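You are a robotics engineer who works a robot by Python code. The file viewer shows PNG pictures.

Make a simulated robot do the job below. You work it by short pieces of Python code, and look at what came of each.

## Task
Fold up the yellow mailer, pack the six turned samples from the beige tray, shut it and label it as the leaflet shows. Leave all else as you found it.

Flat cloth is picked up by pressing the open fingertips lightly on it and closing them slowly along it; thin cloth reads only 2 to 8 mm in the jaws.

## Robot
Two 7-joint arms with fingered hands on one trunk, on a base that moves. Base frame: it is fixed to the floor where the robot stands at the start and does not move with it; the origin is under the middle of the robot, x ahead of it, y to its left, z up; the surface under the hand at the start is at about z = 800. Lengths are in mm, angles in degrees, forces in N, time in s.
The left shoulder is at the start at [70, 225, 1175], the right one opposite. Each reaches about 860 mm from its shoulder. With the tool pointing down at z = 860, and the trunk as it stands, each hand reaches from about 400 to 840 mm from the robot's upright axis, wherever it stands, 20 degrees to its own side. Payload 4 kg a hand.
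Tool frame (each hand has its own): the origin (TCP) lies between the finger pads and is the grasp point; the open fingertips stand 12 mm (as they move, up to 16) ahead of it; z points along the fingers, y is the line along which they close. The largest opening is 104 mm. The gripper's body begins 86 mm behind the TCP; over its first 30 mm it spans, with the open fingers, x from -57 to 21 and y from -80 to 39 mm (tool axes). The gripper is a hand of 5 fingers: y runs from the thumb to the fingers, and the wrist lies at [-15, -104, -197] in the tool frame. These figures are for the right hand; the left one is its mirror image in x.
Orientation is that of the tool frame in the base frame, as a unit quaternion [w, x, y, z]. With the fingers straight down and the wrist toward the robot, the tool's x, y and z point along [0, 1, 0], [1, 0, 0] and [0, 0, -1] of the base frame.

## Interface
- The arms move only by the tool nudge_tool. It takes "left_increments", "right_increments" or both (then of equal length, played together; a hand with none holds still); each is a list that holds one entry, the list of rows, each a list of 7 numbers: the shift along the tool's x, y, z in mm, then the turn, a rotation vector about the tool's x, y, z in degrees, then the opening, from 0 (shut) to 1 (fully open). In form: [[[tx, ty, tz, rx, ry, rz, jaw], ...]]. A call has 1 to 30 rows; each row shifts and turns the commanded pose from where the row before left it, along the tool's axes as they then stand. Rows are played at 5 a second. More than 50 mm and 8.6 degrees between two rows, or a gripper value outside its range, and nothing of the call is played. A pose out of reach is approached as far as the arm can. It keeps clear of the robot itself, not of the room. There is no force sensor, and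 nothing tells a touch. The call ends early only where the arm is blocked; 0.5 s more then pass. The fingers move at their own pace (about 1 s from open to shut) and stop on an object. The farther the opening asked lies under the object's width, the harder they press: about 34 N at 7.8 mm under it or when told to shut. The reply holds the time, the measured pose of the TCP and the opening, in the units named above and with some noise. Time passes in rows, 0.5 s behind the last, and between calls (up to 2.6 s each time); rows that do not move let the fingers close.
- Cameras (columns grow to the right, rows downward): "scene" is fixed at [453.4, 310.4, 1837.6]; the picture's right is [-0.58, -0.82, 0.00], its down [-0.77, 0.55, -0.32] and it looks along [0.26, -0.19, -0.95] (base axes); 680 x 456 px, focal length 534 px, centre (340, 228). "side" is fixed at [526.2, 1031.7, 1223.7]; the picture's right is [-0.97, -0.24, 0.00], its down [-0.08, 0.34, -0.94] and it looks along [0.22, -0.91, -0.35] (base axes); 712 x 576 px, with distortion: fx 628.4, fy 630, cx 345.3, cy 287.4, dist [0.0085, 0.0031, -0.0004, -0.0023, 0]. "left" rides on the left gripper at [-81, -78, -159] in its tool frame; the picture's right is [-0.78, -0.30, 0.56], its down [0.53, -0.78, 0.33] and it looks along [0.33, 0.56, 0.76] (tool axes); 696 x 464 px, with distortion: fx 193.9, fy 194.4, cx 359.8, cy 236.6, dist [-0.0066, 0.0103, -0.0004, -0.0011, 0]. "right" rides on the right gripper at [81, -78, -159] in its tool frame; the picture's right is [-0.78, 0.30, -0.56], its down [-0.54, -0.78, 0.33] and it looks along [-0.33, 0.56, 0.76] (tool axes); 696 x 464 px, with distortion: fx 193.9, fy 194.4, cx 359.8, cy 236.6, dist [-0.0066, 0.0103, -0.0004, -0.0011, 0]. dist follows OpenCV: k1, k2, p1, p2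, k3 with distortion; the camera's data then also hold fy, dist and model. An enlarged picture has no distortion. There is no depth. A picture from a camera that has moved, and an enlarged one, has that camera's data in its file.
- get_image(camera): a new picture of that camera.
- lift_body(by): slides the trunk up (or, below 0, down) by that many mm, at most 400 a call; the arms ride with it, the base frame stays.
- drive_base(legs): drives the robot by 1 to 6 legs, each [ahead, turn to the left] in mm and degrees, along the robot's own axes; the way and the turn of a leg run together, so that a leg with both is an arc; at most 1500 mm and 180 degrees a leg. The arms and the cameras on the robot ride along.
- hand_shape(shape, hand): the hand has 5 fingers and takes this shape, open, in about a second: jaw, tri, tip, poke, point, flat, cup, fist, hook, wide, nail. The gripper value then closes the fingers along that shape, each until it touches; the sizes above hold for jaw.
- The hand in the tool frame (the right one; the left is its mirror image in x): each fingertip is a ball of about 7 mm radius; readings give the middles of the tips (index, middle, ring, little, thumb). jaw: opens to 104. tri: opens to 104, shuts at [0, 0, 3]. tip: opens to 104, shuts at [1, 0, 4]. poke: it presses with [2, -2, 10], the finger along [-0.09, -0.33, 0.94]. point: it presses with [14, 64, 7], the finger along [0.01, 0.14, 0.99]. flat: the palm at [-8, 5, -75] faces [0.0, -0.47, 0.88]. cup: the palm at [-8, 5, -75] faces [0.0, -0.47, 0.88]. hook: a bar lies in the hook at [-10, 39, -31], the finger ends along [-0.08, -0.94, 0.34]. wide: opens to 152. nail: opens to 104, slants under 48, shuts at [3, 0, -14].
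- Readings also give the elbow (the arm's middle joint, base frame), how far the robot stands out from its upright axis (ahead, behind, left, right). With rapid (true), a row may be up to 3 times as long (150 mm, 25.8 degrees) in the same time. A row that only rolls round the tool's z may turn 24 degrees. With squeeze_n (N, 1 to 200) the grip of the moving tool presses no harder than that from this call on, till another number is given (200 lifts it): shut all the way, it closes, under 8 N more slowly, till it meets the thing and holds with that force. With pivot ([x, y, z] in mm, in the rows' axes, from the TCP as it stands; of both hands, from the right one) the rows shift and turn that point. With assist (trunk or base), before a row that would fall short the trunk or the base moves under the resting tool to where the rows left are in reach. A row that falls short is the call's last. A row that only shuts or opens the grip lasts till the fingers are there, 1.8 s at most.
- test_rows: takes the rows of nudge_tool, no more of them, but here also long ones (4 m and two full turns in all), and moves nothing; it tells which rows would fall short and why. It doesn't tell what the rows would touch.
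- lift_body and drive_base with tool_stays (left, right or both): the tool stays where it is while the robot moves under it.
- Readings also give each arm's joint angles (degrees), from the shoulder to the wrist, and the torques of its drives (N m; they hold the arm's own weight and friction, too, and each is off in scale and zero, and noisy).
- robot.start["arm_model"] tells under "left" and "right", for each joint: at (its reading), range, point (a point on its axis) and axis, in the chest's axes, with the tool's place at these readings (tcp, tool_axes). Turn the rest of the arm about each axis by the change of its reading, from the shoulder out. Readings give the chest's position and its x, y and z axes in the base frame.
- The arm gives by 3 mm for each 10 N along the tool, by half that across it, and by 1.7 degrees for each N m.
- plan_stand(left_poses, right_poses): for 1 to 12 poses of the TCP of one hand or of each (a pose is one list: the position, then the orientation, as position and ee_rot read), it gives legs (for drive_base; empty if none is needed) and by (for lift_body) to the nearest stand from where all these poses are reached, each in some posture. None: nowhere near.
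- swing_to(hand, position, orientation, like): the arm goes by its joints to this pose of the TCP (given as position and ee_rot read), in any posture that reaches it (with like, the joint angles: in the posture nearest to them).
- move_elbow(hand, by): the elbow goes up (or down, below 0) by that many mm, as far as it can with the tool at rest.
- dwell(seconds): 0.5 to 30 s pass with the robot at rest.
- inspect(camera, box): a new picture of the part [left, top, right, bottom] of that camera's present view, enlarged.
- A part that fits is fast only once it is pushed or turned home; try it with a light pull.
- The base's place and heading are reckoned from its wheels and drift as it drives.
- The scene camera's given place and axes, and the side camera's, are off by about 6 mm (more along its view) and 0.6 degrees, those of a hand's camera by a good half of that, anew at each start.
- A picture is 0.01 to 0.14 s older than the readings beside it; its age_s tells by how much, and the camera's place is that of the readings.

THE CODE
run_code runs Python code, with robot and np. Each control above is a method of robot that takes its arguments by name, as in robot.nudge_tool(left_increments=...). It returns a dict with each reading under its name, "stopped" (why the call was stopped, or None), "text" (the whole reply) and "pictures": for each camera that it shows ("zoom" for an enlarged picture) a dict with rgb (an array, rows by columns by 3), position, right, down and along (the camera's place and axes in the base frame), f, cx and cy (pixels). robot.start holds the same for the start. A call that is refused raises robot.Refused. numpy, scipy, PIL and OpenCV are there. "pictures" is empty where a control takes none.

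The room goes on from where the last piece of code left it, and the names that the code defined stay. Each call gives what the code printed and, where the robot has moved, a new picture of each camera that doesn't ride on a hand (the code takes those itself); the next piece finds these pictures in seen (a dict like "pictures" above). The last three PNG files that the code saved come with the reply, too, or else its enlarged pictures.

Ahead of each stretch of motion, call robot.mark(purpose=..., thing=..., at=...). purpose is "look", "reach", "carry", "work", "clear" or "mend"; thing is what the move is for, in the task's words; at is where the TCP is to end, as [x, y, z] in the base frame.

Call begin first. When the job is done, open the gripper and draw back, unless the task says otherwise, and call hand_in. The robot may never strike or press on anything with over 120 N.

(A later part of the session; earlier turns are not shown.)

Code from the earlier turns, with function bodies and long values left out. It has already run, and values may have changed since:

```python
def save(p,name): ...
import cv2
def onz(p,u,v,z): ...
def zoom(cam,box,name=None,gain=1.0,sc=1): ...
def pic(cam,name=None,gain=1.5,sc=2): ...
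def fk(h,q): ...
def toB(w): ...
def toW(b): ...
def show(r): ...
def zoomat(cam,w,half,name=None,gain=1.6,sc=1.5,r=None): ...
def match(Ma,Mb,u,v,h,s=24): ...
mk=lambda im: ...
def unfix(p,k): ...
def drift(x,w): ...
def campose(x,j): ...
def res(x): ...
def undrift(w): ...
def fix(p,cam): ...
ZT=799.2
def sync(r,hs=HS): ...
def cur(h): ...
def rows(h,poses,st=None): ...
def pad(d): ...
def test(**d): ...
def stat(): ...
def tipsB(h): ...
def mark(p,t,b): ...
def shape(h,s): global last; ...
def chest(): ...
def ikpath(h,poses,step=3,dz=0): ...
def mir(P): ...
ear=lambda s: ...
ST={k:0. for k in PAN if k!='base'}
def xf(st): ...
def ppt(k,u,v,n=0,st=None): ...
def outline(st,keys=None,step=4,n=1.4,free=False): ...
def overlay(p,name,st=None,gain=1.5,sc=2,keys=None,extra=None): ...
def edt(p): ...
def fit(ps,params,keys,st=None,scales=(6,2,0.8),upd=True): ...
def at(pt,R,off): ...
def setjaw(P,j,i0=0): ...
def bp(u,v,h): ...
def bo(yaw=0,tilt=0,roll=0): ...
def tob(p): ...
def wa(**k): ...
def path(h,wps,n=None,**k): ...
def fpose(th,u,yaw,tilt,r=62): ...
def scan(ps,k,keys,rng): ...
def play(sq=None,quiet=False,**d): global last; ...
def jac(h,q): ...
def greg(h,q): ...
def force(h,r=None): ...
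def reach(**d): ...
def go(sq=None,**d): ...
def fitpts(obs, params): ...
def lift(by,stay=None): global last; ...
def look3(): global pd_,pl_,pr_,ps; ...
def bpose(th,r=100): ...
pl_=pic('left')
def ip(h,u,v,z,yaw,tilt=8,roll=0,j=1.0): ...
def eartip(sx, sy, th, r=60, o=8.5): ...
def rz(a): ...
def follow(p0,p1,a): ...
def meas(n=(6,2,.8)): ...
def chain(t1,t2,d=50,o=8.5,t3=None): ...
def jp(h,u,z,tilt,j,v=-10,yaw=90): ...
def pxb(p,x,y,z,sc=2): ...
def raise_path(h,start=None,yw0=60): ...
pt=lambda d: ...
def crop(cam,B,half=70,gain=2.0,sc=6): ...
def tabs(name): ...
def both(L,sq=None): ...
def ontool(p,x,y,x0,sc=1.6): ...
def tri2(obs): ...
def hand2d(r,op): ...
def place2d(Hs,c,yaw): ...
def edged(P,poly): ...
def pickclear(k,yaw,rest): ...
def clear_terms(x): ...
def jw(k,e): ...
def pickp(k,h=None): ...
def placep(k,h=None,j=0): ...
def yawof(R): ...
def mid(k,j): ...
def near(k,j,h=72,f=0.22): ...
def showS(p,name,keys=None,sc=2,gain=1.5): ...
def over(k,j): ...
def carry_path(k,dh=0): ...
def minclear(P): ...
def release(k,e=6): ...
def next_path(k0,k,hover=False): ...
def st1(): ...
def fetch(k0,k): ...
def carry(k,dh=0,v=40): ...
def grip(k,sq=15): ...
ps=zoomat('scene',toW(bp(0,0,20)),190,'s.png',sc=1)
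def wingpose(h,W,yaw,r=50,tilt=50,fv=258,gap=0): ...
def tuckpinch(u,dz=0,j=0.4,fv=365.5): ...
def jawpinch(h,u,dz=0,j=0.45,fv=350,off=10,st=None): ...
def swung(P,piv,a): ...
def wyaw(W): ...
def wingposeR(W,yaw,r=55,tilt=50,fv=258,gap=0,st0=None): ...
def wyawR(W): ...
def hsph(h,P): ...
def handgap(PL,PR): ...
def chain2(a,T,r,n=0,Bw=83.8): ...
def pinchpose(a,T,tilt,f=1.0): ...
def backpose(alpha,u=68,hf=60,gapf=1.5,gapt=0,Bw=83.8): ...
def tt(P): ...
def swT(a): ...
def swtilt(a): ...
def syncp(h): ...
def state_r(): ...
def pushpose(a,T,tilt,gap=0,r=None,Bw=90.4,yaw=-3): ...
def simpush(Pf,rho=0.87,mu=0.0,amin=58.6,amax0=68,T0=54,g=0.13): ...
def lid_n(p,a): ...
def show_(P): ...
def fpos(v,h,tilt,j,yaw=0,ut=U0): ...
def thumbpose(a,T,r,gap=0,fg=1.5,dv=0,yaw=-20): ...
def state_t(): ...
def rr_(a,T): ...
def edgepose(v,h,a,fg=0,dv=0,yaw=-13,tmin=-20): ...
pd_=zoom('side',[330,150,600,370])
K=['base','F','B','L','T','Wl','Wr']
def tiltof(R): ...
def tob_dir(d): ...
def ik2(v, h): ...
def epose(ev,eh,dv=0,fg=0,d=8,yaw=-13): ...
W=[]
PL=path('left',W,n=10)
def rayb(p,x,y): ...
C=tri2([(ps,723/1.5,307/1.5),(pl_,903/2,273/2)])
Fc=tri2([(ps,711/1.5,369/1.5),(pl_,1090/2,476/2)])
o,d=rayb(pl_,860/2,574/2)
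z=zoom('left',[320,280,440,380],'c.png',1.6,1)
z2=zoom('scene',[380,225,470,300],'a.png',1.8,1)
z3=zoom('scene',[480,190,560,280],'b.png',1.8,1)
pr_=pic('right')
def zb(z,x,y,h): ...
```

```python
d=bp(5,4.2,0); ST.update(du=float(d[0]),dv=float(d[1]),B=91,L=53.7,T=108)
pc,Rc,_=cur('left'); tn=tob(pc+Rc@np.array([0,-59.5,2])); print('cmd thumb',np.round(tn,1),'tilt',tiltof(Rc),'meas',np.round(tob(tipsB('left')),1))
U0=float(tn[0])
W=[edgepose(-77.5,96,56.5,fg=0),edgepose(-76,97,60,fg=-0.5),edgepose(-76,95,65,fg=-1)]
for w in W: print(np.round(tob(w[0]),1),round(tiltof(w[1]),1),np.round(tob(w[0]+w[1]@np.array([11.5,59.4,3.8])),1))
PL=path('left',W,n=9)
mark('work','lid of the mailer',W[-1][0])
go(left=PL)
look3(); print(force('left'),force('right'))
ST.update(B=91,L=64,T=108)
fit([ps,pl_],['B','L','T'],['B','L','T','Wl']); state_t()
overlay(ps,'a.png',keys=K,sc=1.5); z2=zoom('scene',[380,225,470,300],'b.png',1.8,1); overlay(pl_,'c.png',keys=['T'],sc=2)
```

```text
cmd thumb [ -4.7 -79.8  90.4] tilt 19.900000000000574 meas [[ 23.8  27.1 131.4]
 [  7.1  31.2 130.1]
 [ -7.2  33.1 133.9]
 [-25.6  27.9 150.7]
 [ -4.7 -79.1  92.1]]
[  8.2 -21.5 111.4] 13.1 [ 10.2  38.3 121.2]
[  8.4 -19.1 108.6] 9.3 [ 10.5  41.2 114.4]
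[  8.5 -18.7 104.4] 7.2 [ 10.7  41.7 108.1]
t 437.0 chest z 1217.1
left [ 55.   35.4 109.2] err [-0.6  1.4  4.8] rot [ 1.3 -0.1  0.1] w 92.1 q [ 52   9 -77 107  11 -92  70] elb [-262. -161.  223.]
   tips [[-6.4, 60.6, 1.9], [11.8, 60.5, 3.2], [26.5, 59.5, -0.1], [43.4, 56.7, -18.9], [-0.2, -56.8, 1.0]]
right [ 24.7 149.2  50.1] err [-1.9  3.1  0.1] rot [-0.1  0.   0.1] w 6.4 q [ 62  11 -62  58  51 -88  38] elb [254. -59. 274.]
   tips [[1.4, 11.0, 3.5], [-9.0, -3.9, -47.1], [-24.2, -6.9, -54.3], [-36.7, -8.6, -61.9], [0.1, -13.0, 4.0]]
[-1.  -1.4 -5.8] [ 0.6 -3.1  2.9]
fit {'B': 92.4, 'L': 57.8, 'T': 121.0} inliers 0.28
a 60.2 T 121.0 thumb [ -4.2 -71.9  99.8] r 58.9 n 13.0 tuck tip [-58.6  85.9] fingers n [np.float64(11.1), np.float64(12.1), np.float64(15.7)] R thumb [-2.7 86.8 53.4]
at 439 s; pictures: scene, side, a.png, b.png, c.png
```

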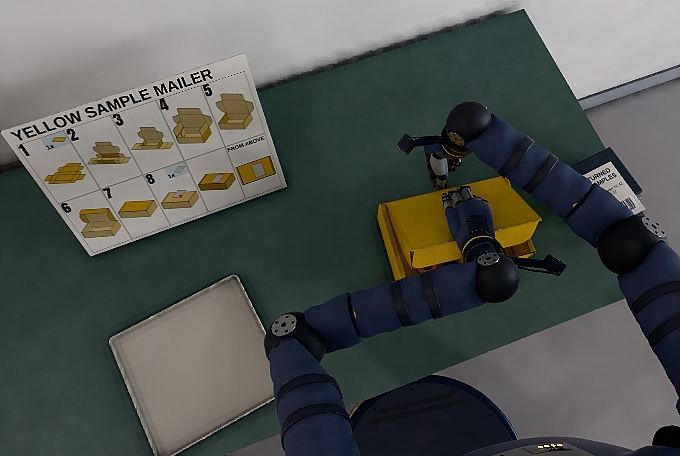

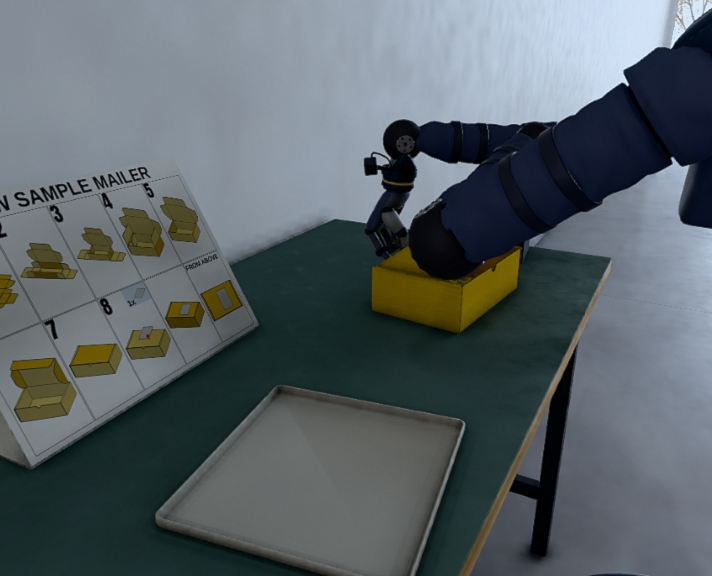

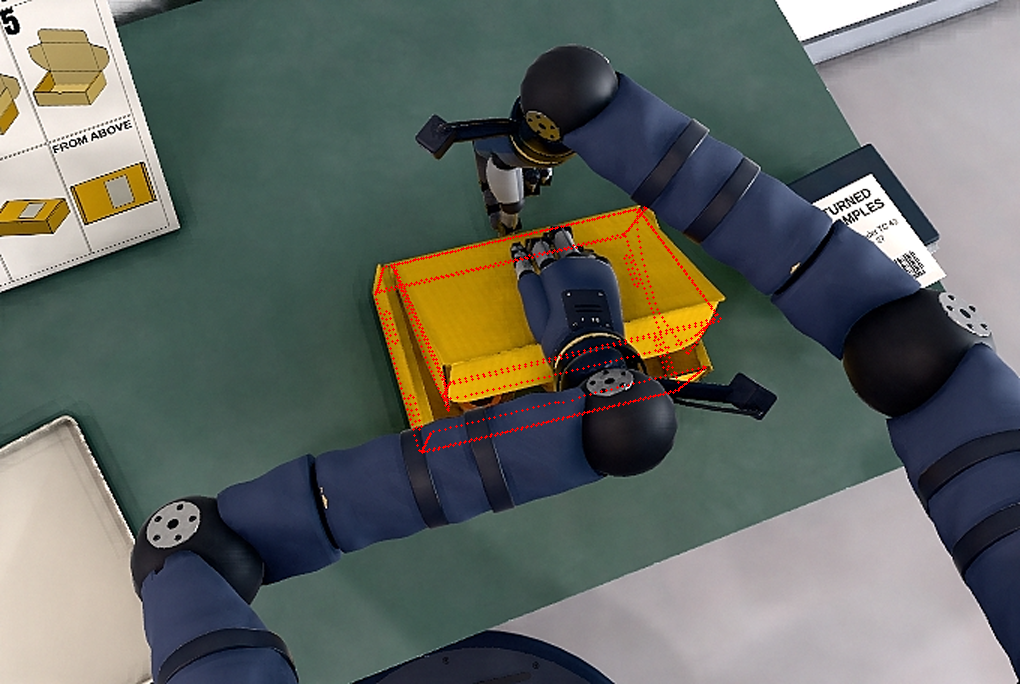

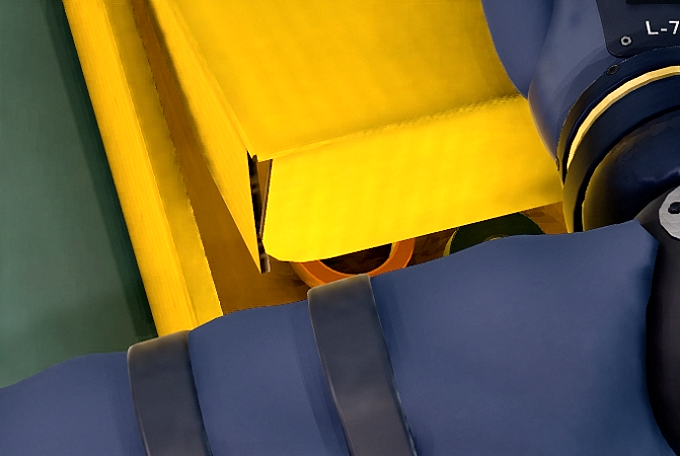

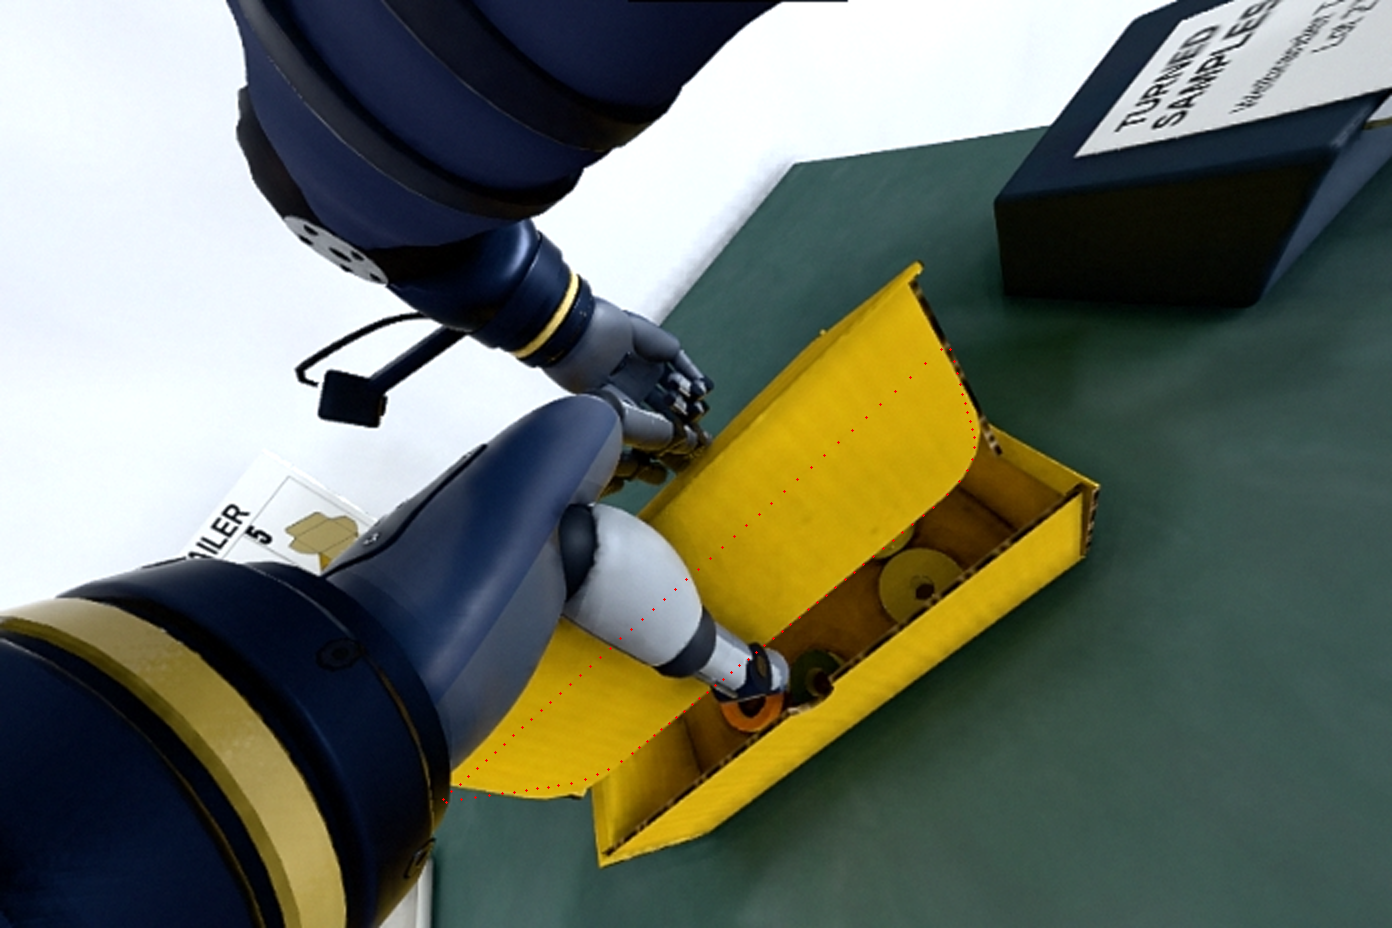

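```python
z=zoom('left',[320,290,420,380],'c.png',1.6,1)
C=tri2([(ps,724/1.5,299/1.5),(pl_,920/2,262/2)]); print('C',np.round(tob(toB(C[0])),1),C[1])
print('left edge',zb(pl_,860/2,568/2,105),zb(pl_,860/2,568/2,112),'scene edge',zb(z2,450,230,105),zb(z2,450,230,112))
print(np.round(tob(tipsB('left')),1))
save(cv2.resize(np.clip(pr_['rgb']*1.5,0,255).astype(np.uint8),None,fx=2,fy=2,interpolation=cv2.INTER_CUBIC),'a.png')
zoom('side',[340,200,540,340],'b.png',1.6,1);
```

```text
C [117.8 -48.6 177. ] [0.6, 0.6]
left edge [ 53.1 -65.8 105. ] [ 53.7 -68.9 112. ] scene edge [-52.2 -66.5 105. ] [-54.  -67.9 112. ]
[[ 27.7  40.  116.3]
 [ 10.   44.2 115. ]
 [ -4.6  46.  118.1]
 [-22.4  44.4 136.3]
 [ -4.2 -71.9  99.8]]
at 443 s; pictures: c.png, a.png, b.png
```

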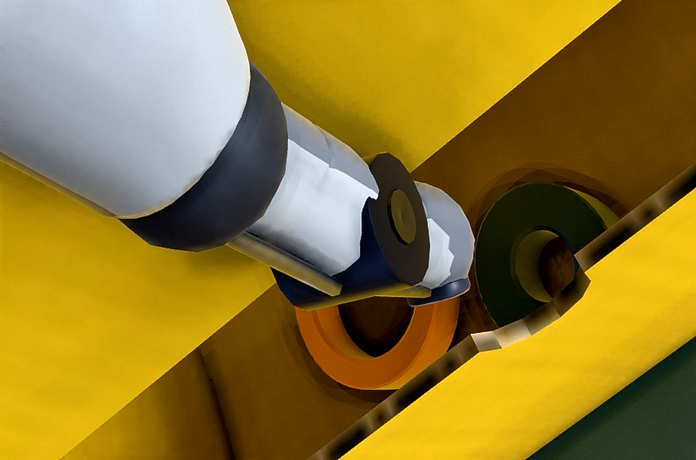

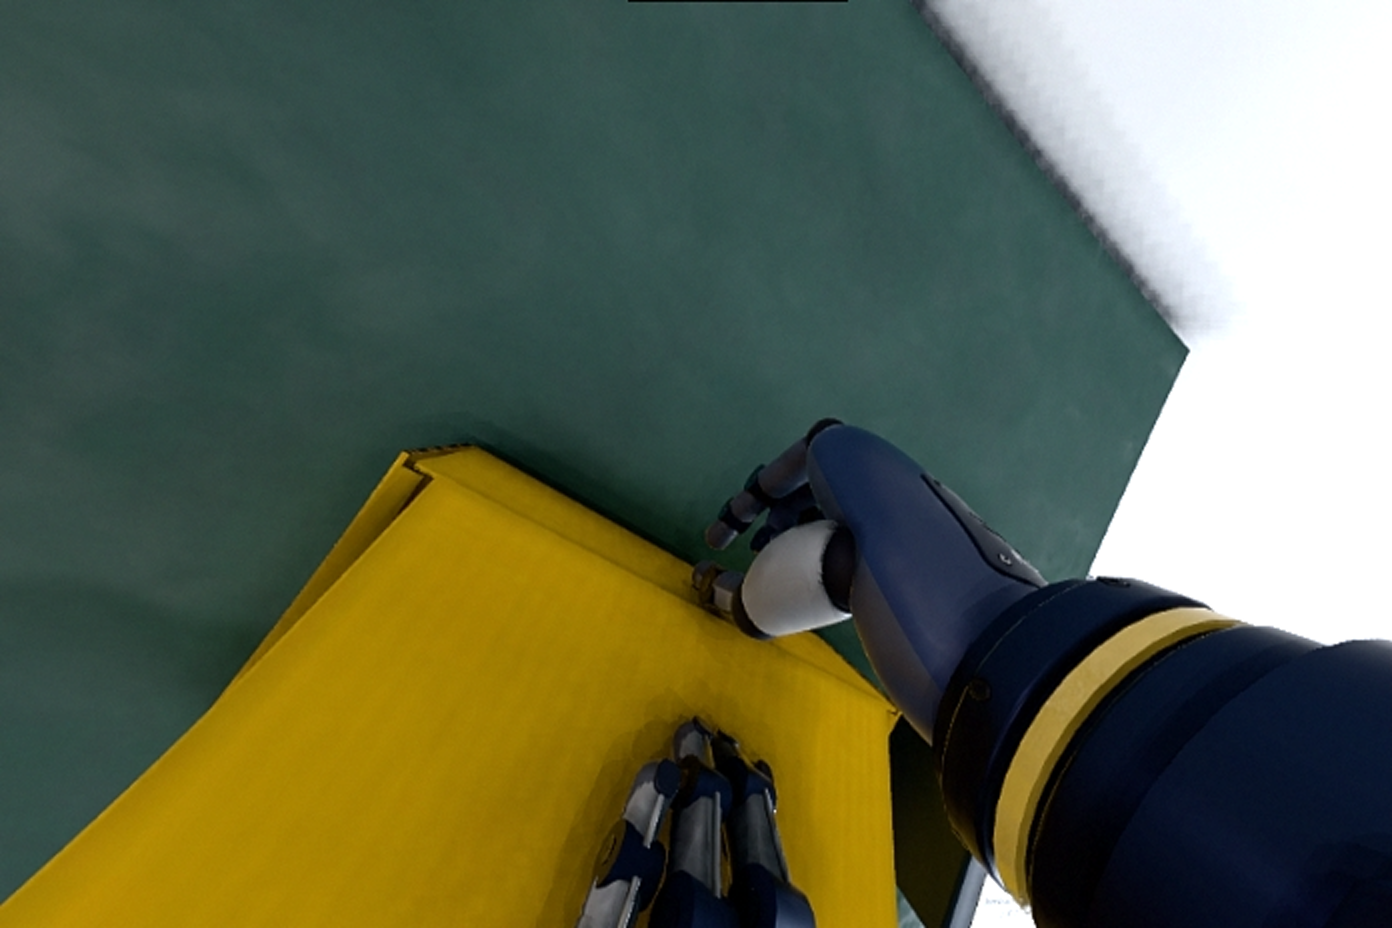

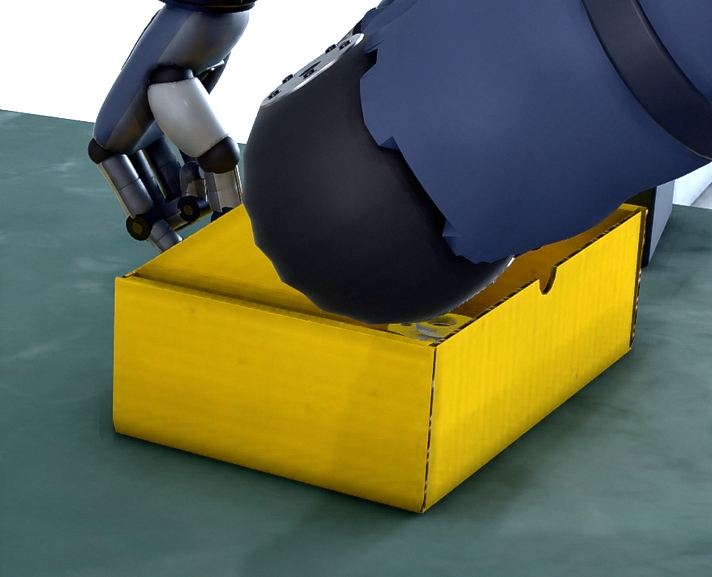

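```python
W=[edgepose(-76.5,96,72,fg=-1)]
for w in W: print(np.round(tob(w[0]),1),round(tiltof(w[1]),1),np.round(tob(w[0]+w[1]@np.array([11.5,59.4,3.8])),1))
PL=path('left',W,n=4)
print(handgap(PL,[cur('right')]*len(PL)))
mark('work','lid of the mailer',W[-1][0])
go(left=PL)
look3(); print(force('left'),force('right')); print(np.round(tob(tipsB('left')),1))
z=zoom('left',[320,290,420,380],'c.png',1.6,1); save(cv2.resize(np.clip(pl_['rgb']*1.5,0,255).astype(np.uint8),None,fx=2,fy=2,interpolation=cv2.INTER_CUBIC),'a.png'); save(np.clip(ps['rgb']*1.5,0,255).astype(np.uint8),'b.png')
```

```text
[  8.6 -18.8 101.6] 3.5 [ 10.8  41.8 101.5]
[42, 41, 39, 39]
t 444.5 chest z 1218.6
left [ 56.   37.8 113.3] err [ 0.2  3.8 11.7] rot [ 3.  -0.7  0.1] w 95.6 q [ 52   8 -75 105  13 -92  69] elb [-260. -161.  225.]
   tips [[-5.0, 59.4, 2.0], [10.9, 59.1, 3.1], [26.5, 59.5, -0.1], [43.4, 56.7, -18.9], [-1.0, -58.7, 1.6]]
right [ 25.  148.8  51.5] err [-1.6  2.6  1.5] rot [-0.   0.1  0.2] w 9.6 q [ 62  11 -62  58  51 -88  38] elb [254. -59. 274.]
   tips [[1.4, 11.0, 3.5], [-9.0, -3.9, -47.1], [-24.2, -6.9, -54.3], [-36.7, -8.6, -61.9], [-1.0, -10.8, 1.5]]
[  2.2  -1.1 -16.9] [ 0.4 -3.5  4. ]
[[ 27.6  41.6 118.1]
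 [ 12.1  45.  116.9]
 [ -3.2  48.5 119.9]
 [-20.9  47.5 138.1]
 [ -2.5 -71.9 105. ]]
at 446 s; pictures: scene, side, c.png, a.png, b.png
```

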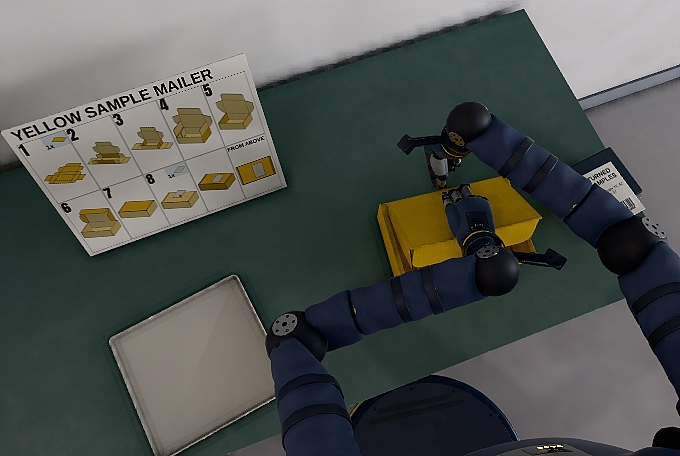

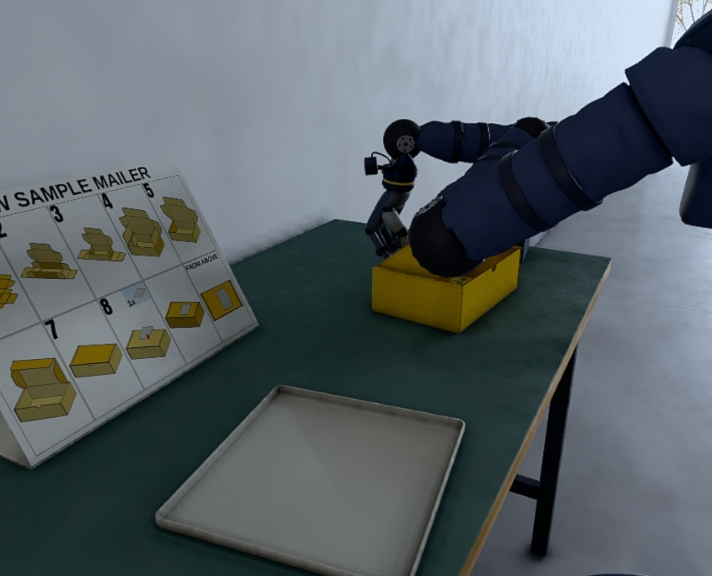

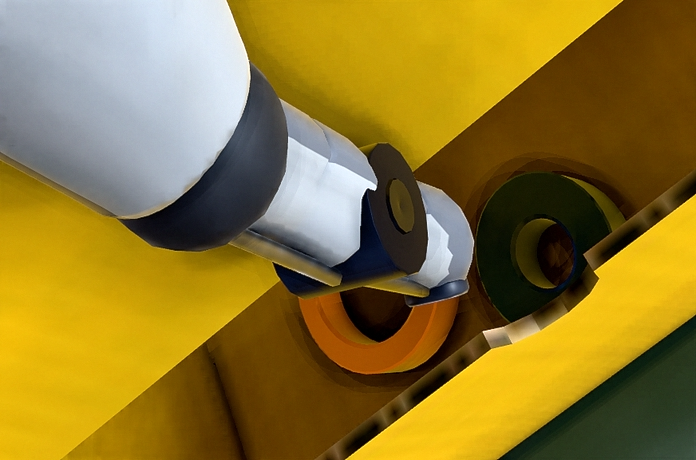

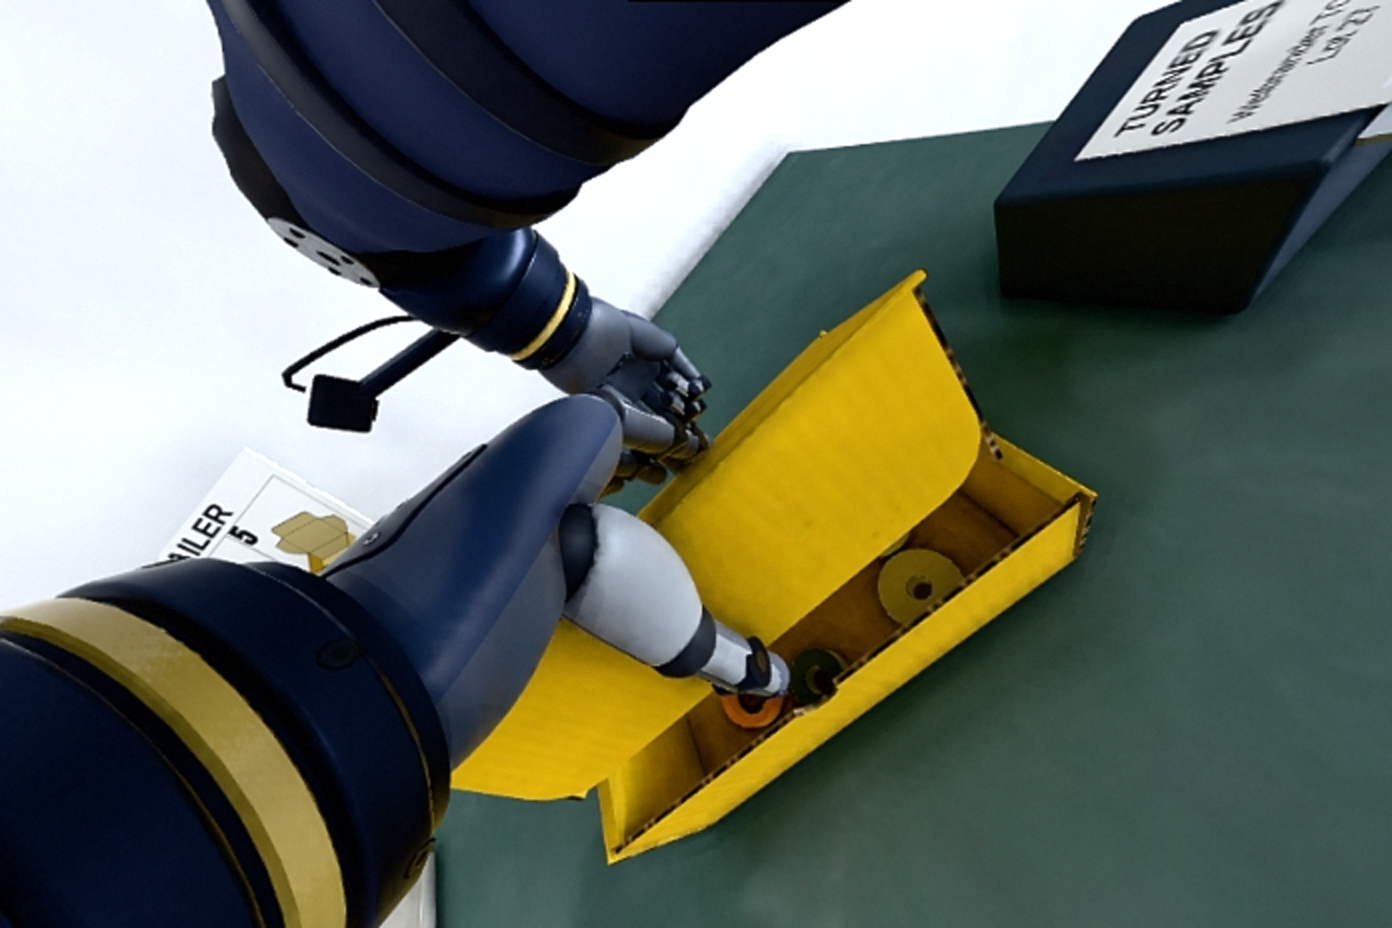

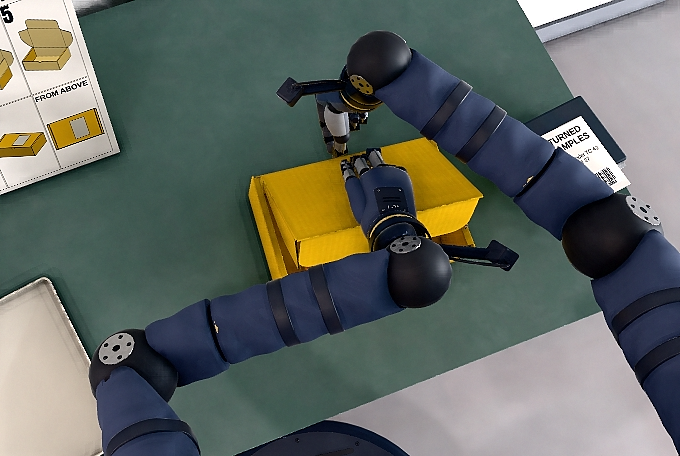

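```python
zoom('left',[450,170,560,270],'a.png',1.6,1); zoom('right',[90,200,260,380],'b.png',1.8,1); z3=zoom('scene',[480,170,560,260],'c.png',1.8,1)
C=tri2([(ps,483,196),(pl_,923/2,271/2)]); print('C',np.round(tob(toB(C[0])),1),C[1])
```

```text
C [117.2 -45.6 181.4] [0.1, 0.1]
at 449 s; pictures: a.png, b.png, c.png
```

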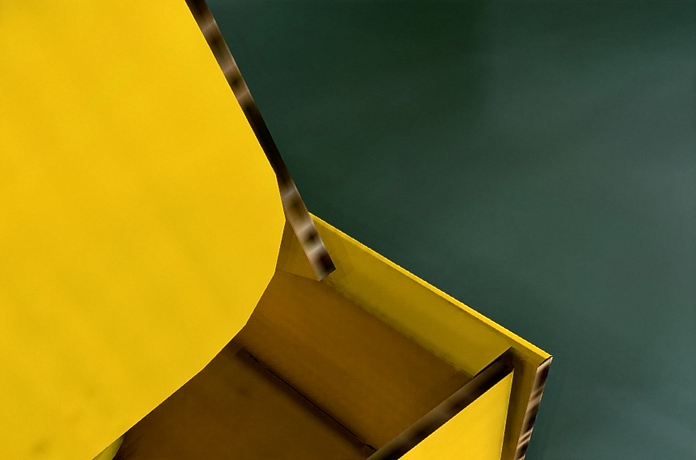

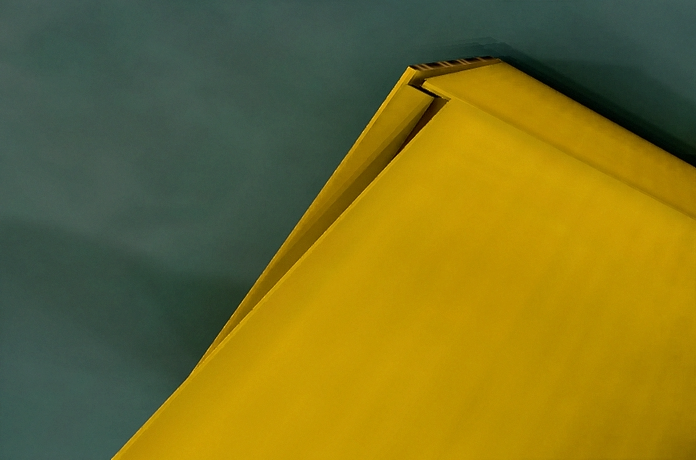

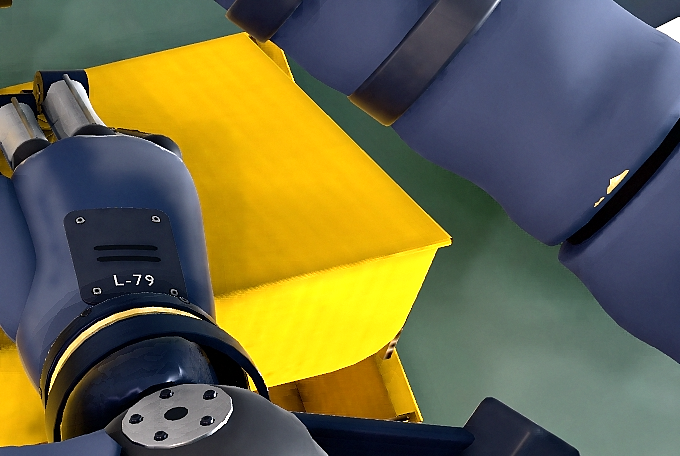

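```python
za=zoom('left',[450,170,560,270],'a.png',1.6,1)
Wc=tri2([(z3,388,358),(za,327,274)]); print('wing corner',np.round(tob(toB(Wc[0])),1),Wc[1], 'side wall inner top',zb(za,420,343,80),'outer',zb(za,420,278,80))
Lp=edgepose(-79,90.5,64,fg=-1); print(np.round(tob(Lp[0]),1),tiltof(Lp[1]))
j=0.05; IO=[1.4,7+52*j,3.5]
for yaw,tilt in [(30,30),(45,30),(60,30),(45,45),(60,45),(45,60),(60,60),(30,65),(45,70)]:
    R=bo(yaw,tilt); P=(at(bp(88,-78,108),R,IO),R,j)
    PR=path('right',[(bp(30,110,140),bo(5,-20),j),(bp(175,70,170),bo(yaw*.4,0),j),(bp(170,-90,150),bo(yaw,tilt*.8),j),P])
    print(yaw,tilt,len(PR),'gap',min(handgap([Lp],PR)),handgap([Lp],PR)[-1],reach(right=PR)); ikpath('right',PR,step=100)
```

```text
wing corner [114.9 -63.9 106.7] [0.3, 0.3] side wall inner top [122.8 -71.3  80. ] outer [131.6 -63.4  80. ]
[  8.3 -22.4 103.7] 10.900000000000441
30 30 17 gap 22 22 True
0 [ 62  13 -61  62  51 -89  38] 0.0 elb [264. -58. 278.]
16 [ 17  74 -60 135 -22 -29  81] 0.0 elb [ 555. -272.  321.]
45 30 17 gap 33 33 True
0 [ 62  13 -61  62  51 -89  38] 0.0 elb [264. -58. 278.]
16 [ 33  78 -71 128 158   7 -98] 0.0 elb [ 559. -260.  350.]
60 30 18 gap 43 43 True
0 [ 62  13 -61  62  51 -89  38] 0.0 elb [264. -58. 278.]
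17 [ 17  73 -46 119 126 -20 -72] 0.0 elb [ 552. -268.  317.]
45 45 18 gap 47 49 True
0 [ 62  13 -61  62  51 -89  38] 0.0 elb [264. -58. 278.]
17 [ 10  74 -55 121  59  19  -8] 0.0 elb [ 557. -284.  319.]
60 45 19 gap 47 61 True
0 [ 62  13 -61  62  51 -89  38] 0.0 elb [264. -58. 278.]
18 [  -6   61  -23  111  148  -31 -102] 0.0 elb [ 533. -316.  252.]
45 60 20 gap 47 69 True
0 [ 62  13 -61  62  51 -89  38] 0.0 elb [264. -58. 278.]
19 [  6  68 -56 111  46  39  -1] 0.0 elb [ 545. -289.  284.]
60 60 21 gap 47 72 True
0 [ 62  13 -61  62  51 -89  38] 0.0 elb [264. -58. 278.]
20 [ -10   49  -17  102  158  -46 -118] 0.0 elb [ 498. -341.  201.]
30 65 20 gap 37 65 True
0 [ 62  13 -61  62  51 -89  38] 0.0 elb [264. -58. 278.]
19 [   5   64  -63  115 -111  -49  150] 0.0 elb [ 534. -294.  262.]
45 70 21 gap 47 71 True
0 [ 62  13 -61  62  51 -89  38] 0.0 elb [264. -58. 278.]
20 [ -9  56 -36 104  25  45  14] 0.0 elb [ 516. -333.  224.]
at 459 s; pictures: scene, side, a.png
```

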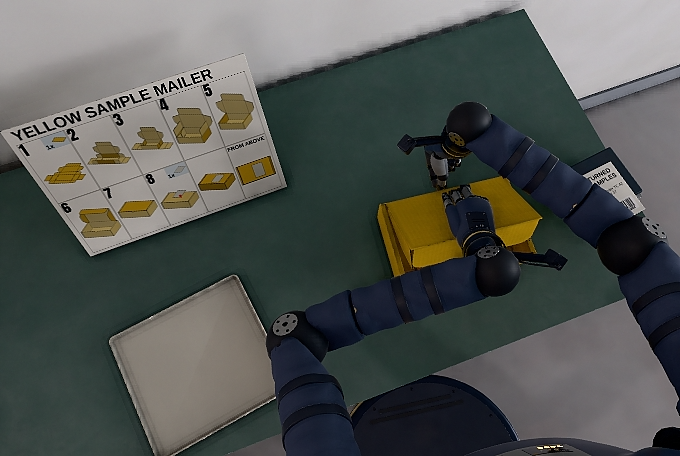

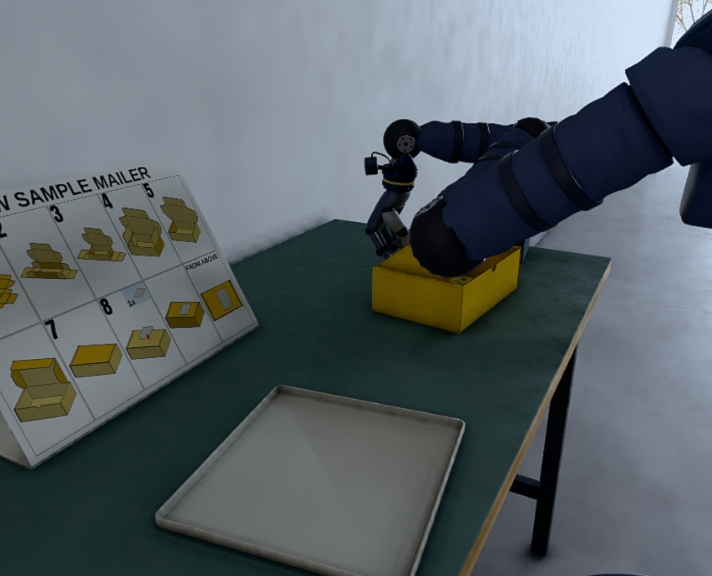

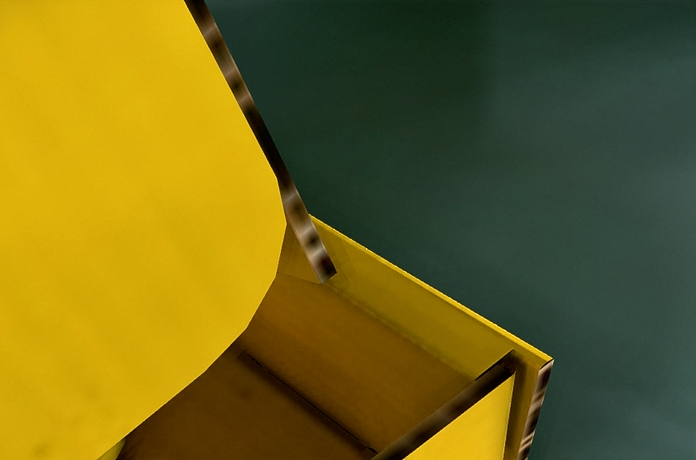

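```python
Lp=edgepose(-80.5,90.5,64,fg=-1)
PL=path('left',[Lp],n=5)
R=bo(45,60); Pst=(at(bp(96,-96,114),R,IO),R,j)
PR=path('right',[(bp(4,114,85),bo(0,-29),j),(bp(45,112,145),bo(5,-18),j),(bp(180,65,172),bo(18,2),j),(bp(175,-85,150),bo(42,45),j),Pst],v=38,w=7.5)
print(len(PR),handgap(PL,PR)); ikpath('right',PR,step=2)
mark('mend','tuck of the mailer',Pst[0])
if reach(left=PL,right=PR):
    play(left=PL,right=PR)
    look3(); print(force('left'),force('right')); print(np.round(tob(tipsB('left')),1),np.round(tob(tipsB('right')),1))
    save(cv2.resize(np.clip(pl_['rgb']*1.5,0,255).astype(np.uint8),None,fx=2,fy=2,interpolation=cv2.INTER_CUBIC),'a.png'); save(cv2.resize(np.clip(pr_['rgb']*1.5,0,255).astype(np.uint8),None,fx=2,fy=2,interpolation=cv2.INTER_CUBIC),'b.png');overlay(ps,'c.png',keys=['base','F'],sc=1.5)
```

```text
17 [45, 52, 63, 76, 88, 99, 99, 83, 69, 63, 71, 90, 102, 99, 88, 70, 65]
0 [ 63  11 -61  58  51 -88  37] 0.0 elb [256. -57. 281.]
2 [ 65  20 -59  74  51 -90  38] 0.0 elb [306. -55. 296.]
4 [ 60  35 -54  92  51 -84  32] 0.0 elb [392. -87. 290.]
6 [ 50  52 -46 104  56 -71  23] 0.0 elb [ 476. -150.  295.]
8 [ 38  65 -41 114  59 -50  18] 0.0 elb [ 526. -211.  308.]
10 [ 23  80 -41 122  58 -19  19] 0.0 elb [ 565. -272.  363.]
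12 [  2  91 -39 124  68  15   1] 0.1 elb [ 576. -295.  412.]
14 [ -4  86 -44 120  54  35   3] 0.0 elb [ 574. -299.  384.]
16 [ -3  70 -48 114  43  39   1] 0.0 elb [ 552. -308.  292.]
t 464.3 chest z 1217.6
left [ 55.3  30.4 105.6] err [-1.1  1.7  1.5] rot [ 0.3  0.1 -0.3] w 93.4 q [ 51  10 -79 108   6 -91  73] elb [-263. -166.  216.]
   tips [[-6.0, 61.0, 2.4], [11.7, 58.7, 3.9], [26.5, 59.5, -0.1], [43.4, 56.7, -18.9], [-0.4, -57.1, 1.5]]
right [160.2 -28.5 106. ] err [-1.9  2.2 -1.4] rot [-0.   0.2  0. ] w 4.3 q [-22  55 -18 114   9  31  29] elb [ 523. -373.  236.]
   tips [[0.9, 9.1, 4.3], [-9.0, -3.9, -47.1], [-24.2, -6.9, -54.3], [-37.4, -8.7, -61.7], [0.2, -9.8, 2.5]]
[-0.5 -4.7  0.2] [-0.5  0.2 -1.9]
[[ 27.2  35.  115.4]
 [  9.6  37.2 113.6]
 [ -4.8  40.6 117.7]
 [-22.8  38.1 135.6]
 [ -4.9 -76.5  92.7]] [[  94.5  -92.8  111.8]
 [ 137.7 -121.9  126. ]
 [ 153.9 -116.6  127. ]
 [ 168.4 -112.4  129. ]
 [ 102.8 -100.1   96.3]]
at 465 s; pictures: scene, side, a.png, b.png, c.png
```

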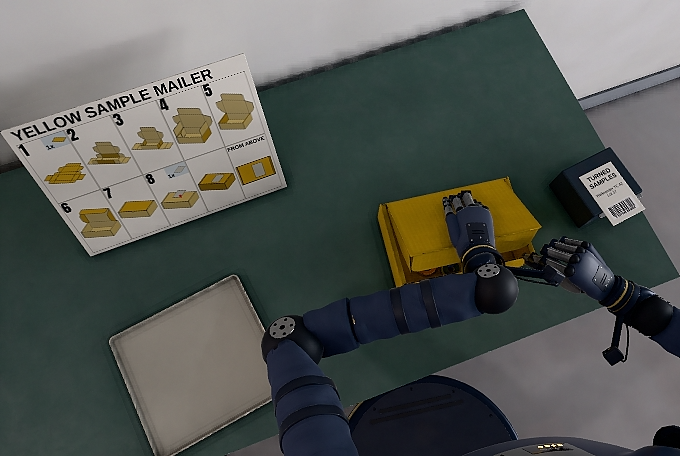

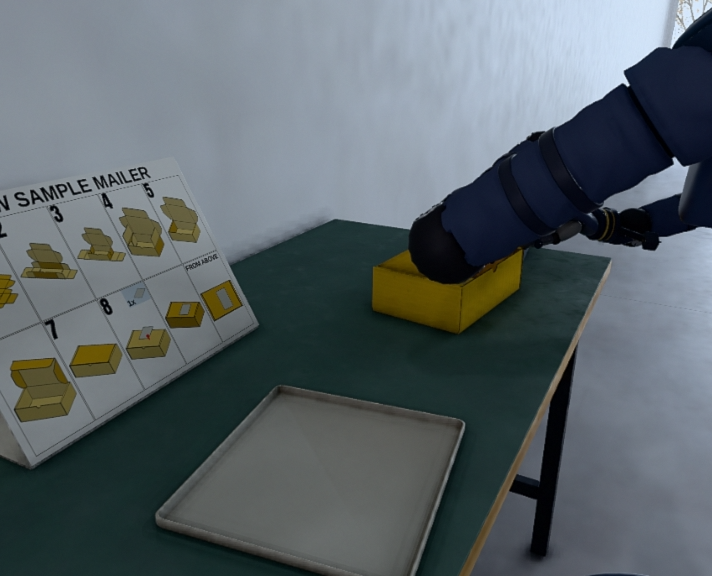

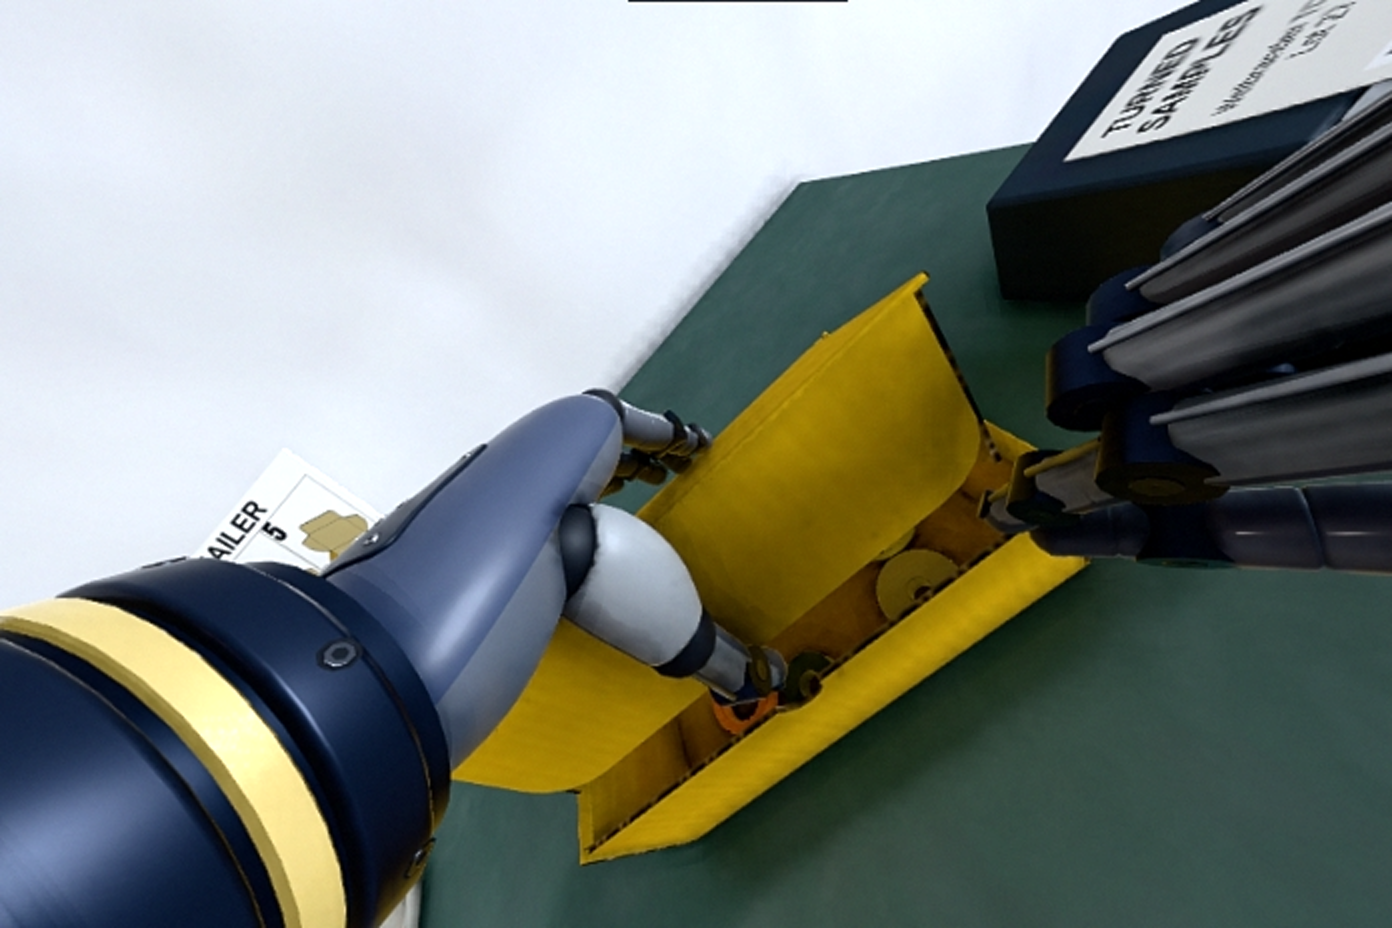

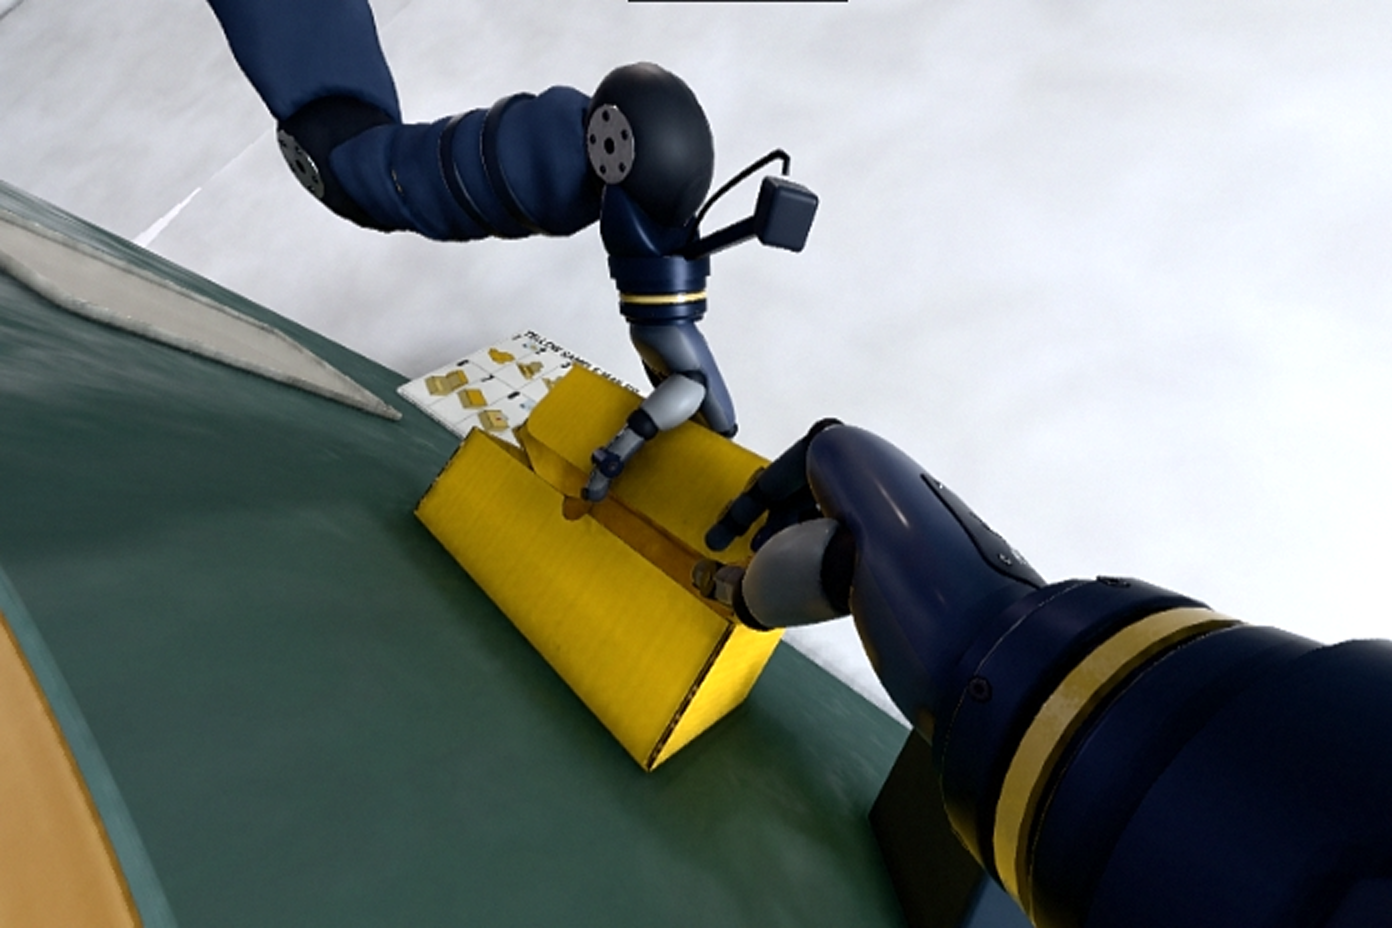

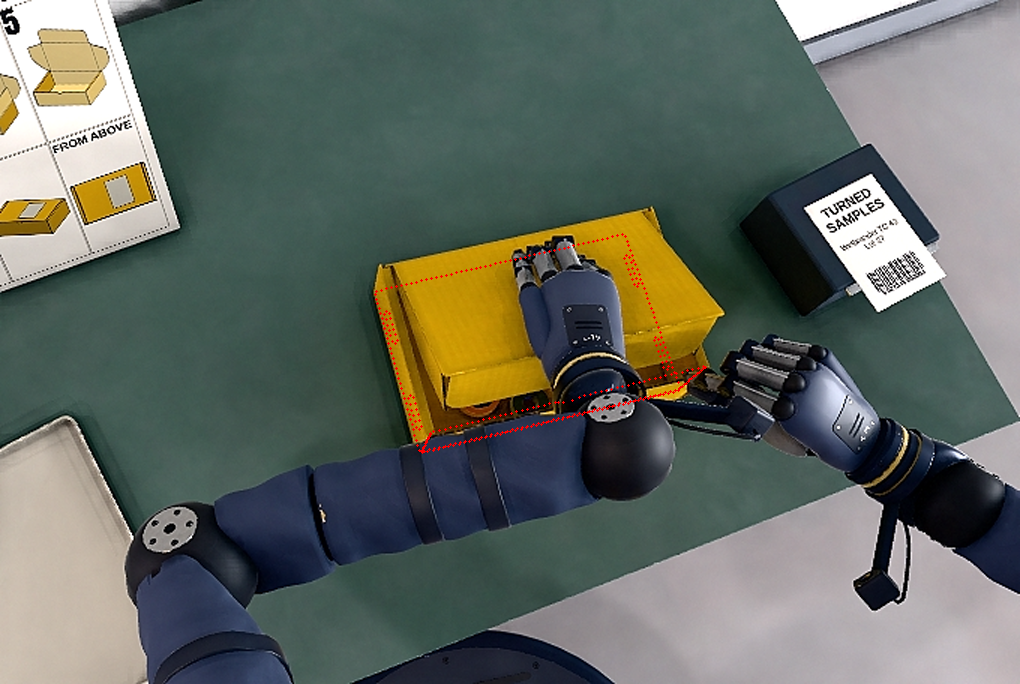

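```python
zr=zoom('right',[240,190,400,320],'a.png',2.0,1); zr2=zoom('right',[275,205,335,265],'b.png',2.0,1); zl=zoom('left',[400,120,580,320],'c.png',1.8,1)
C=tri2([(ps,725/1.5,314/1.5),(pl_,926/2,273/2)]); print('C',np.round(tob(toB(C[0])),1),C[1])
ol,dl=rayb(pl_,860/2,570/2); orr,dr=rayb(pr_,650/2,520/2)
A=np.array([[dl[1],-dr[1]],[dl[2],-dr[2]]]); s=np.linalg.solve(A,(orr-ol)[1:]); print('edge',np.round(ol+s[0]*dl,1),np.round(orr+s[1]*dr,1))
ol,dl=rayb(pl_,900/2,632/2); orr,dr=rayb(pr_,650/2,560/2)
A=np.array([[dl[1],-dr[1]],[dl[2],-dr[2]]]); s=np.linalg.solve(A,(orr-ol)[1:]); print('wall top',np.round(ol+s[0]*dl,1),np.round(orr+s[1]*dr,1))
```

```text
C [116.1 -59.2 170.6] [0.4, 0.4]
edge [ 50.3 -70.3  97. ] [ 41.6 -70.3  97. ]
wall top [ 45.7 -89.9  80.8] [ 67.2 -89.9  80.8]
at 468 s; pictures: a.png, b.png, c.png
```

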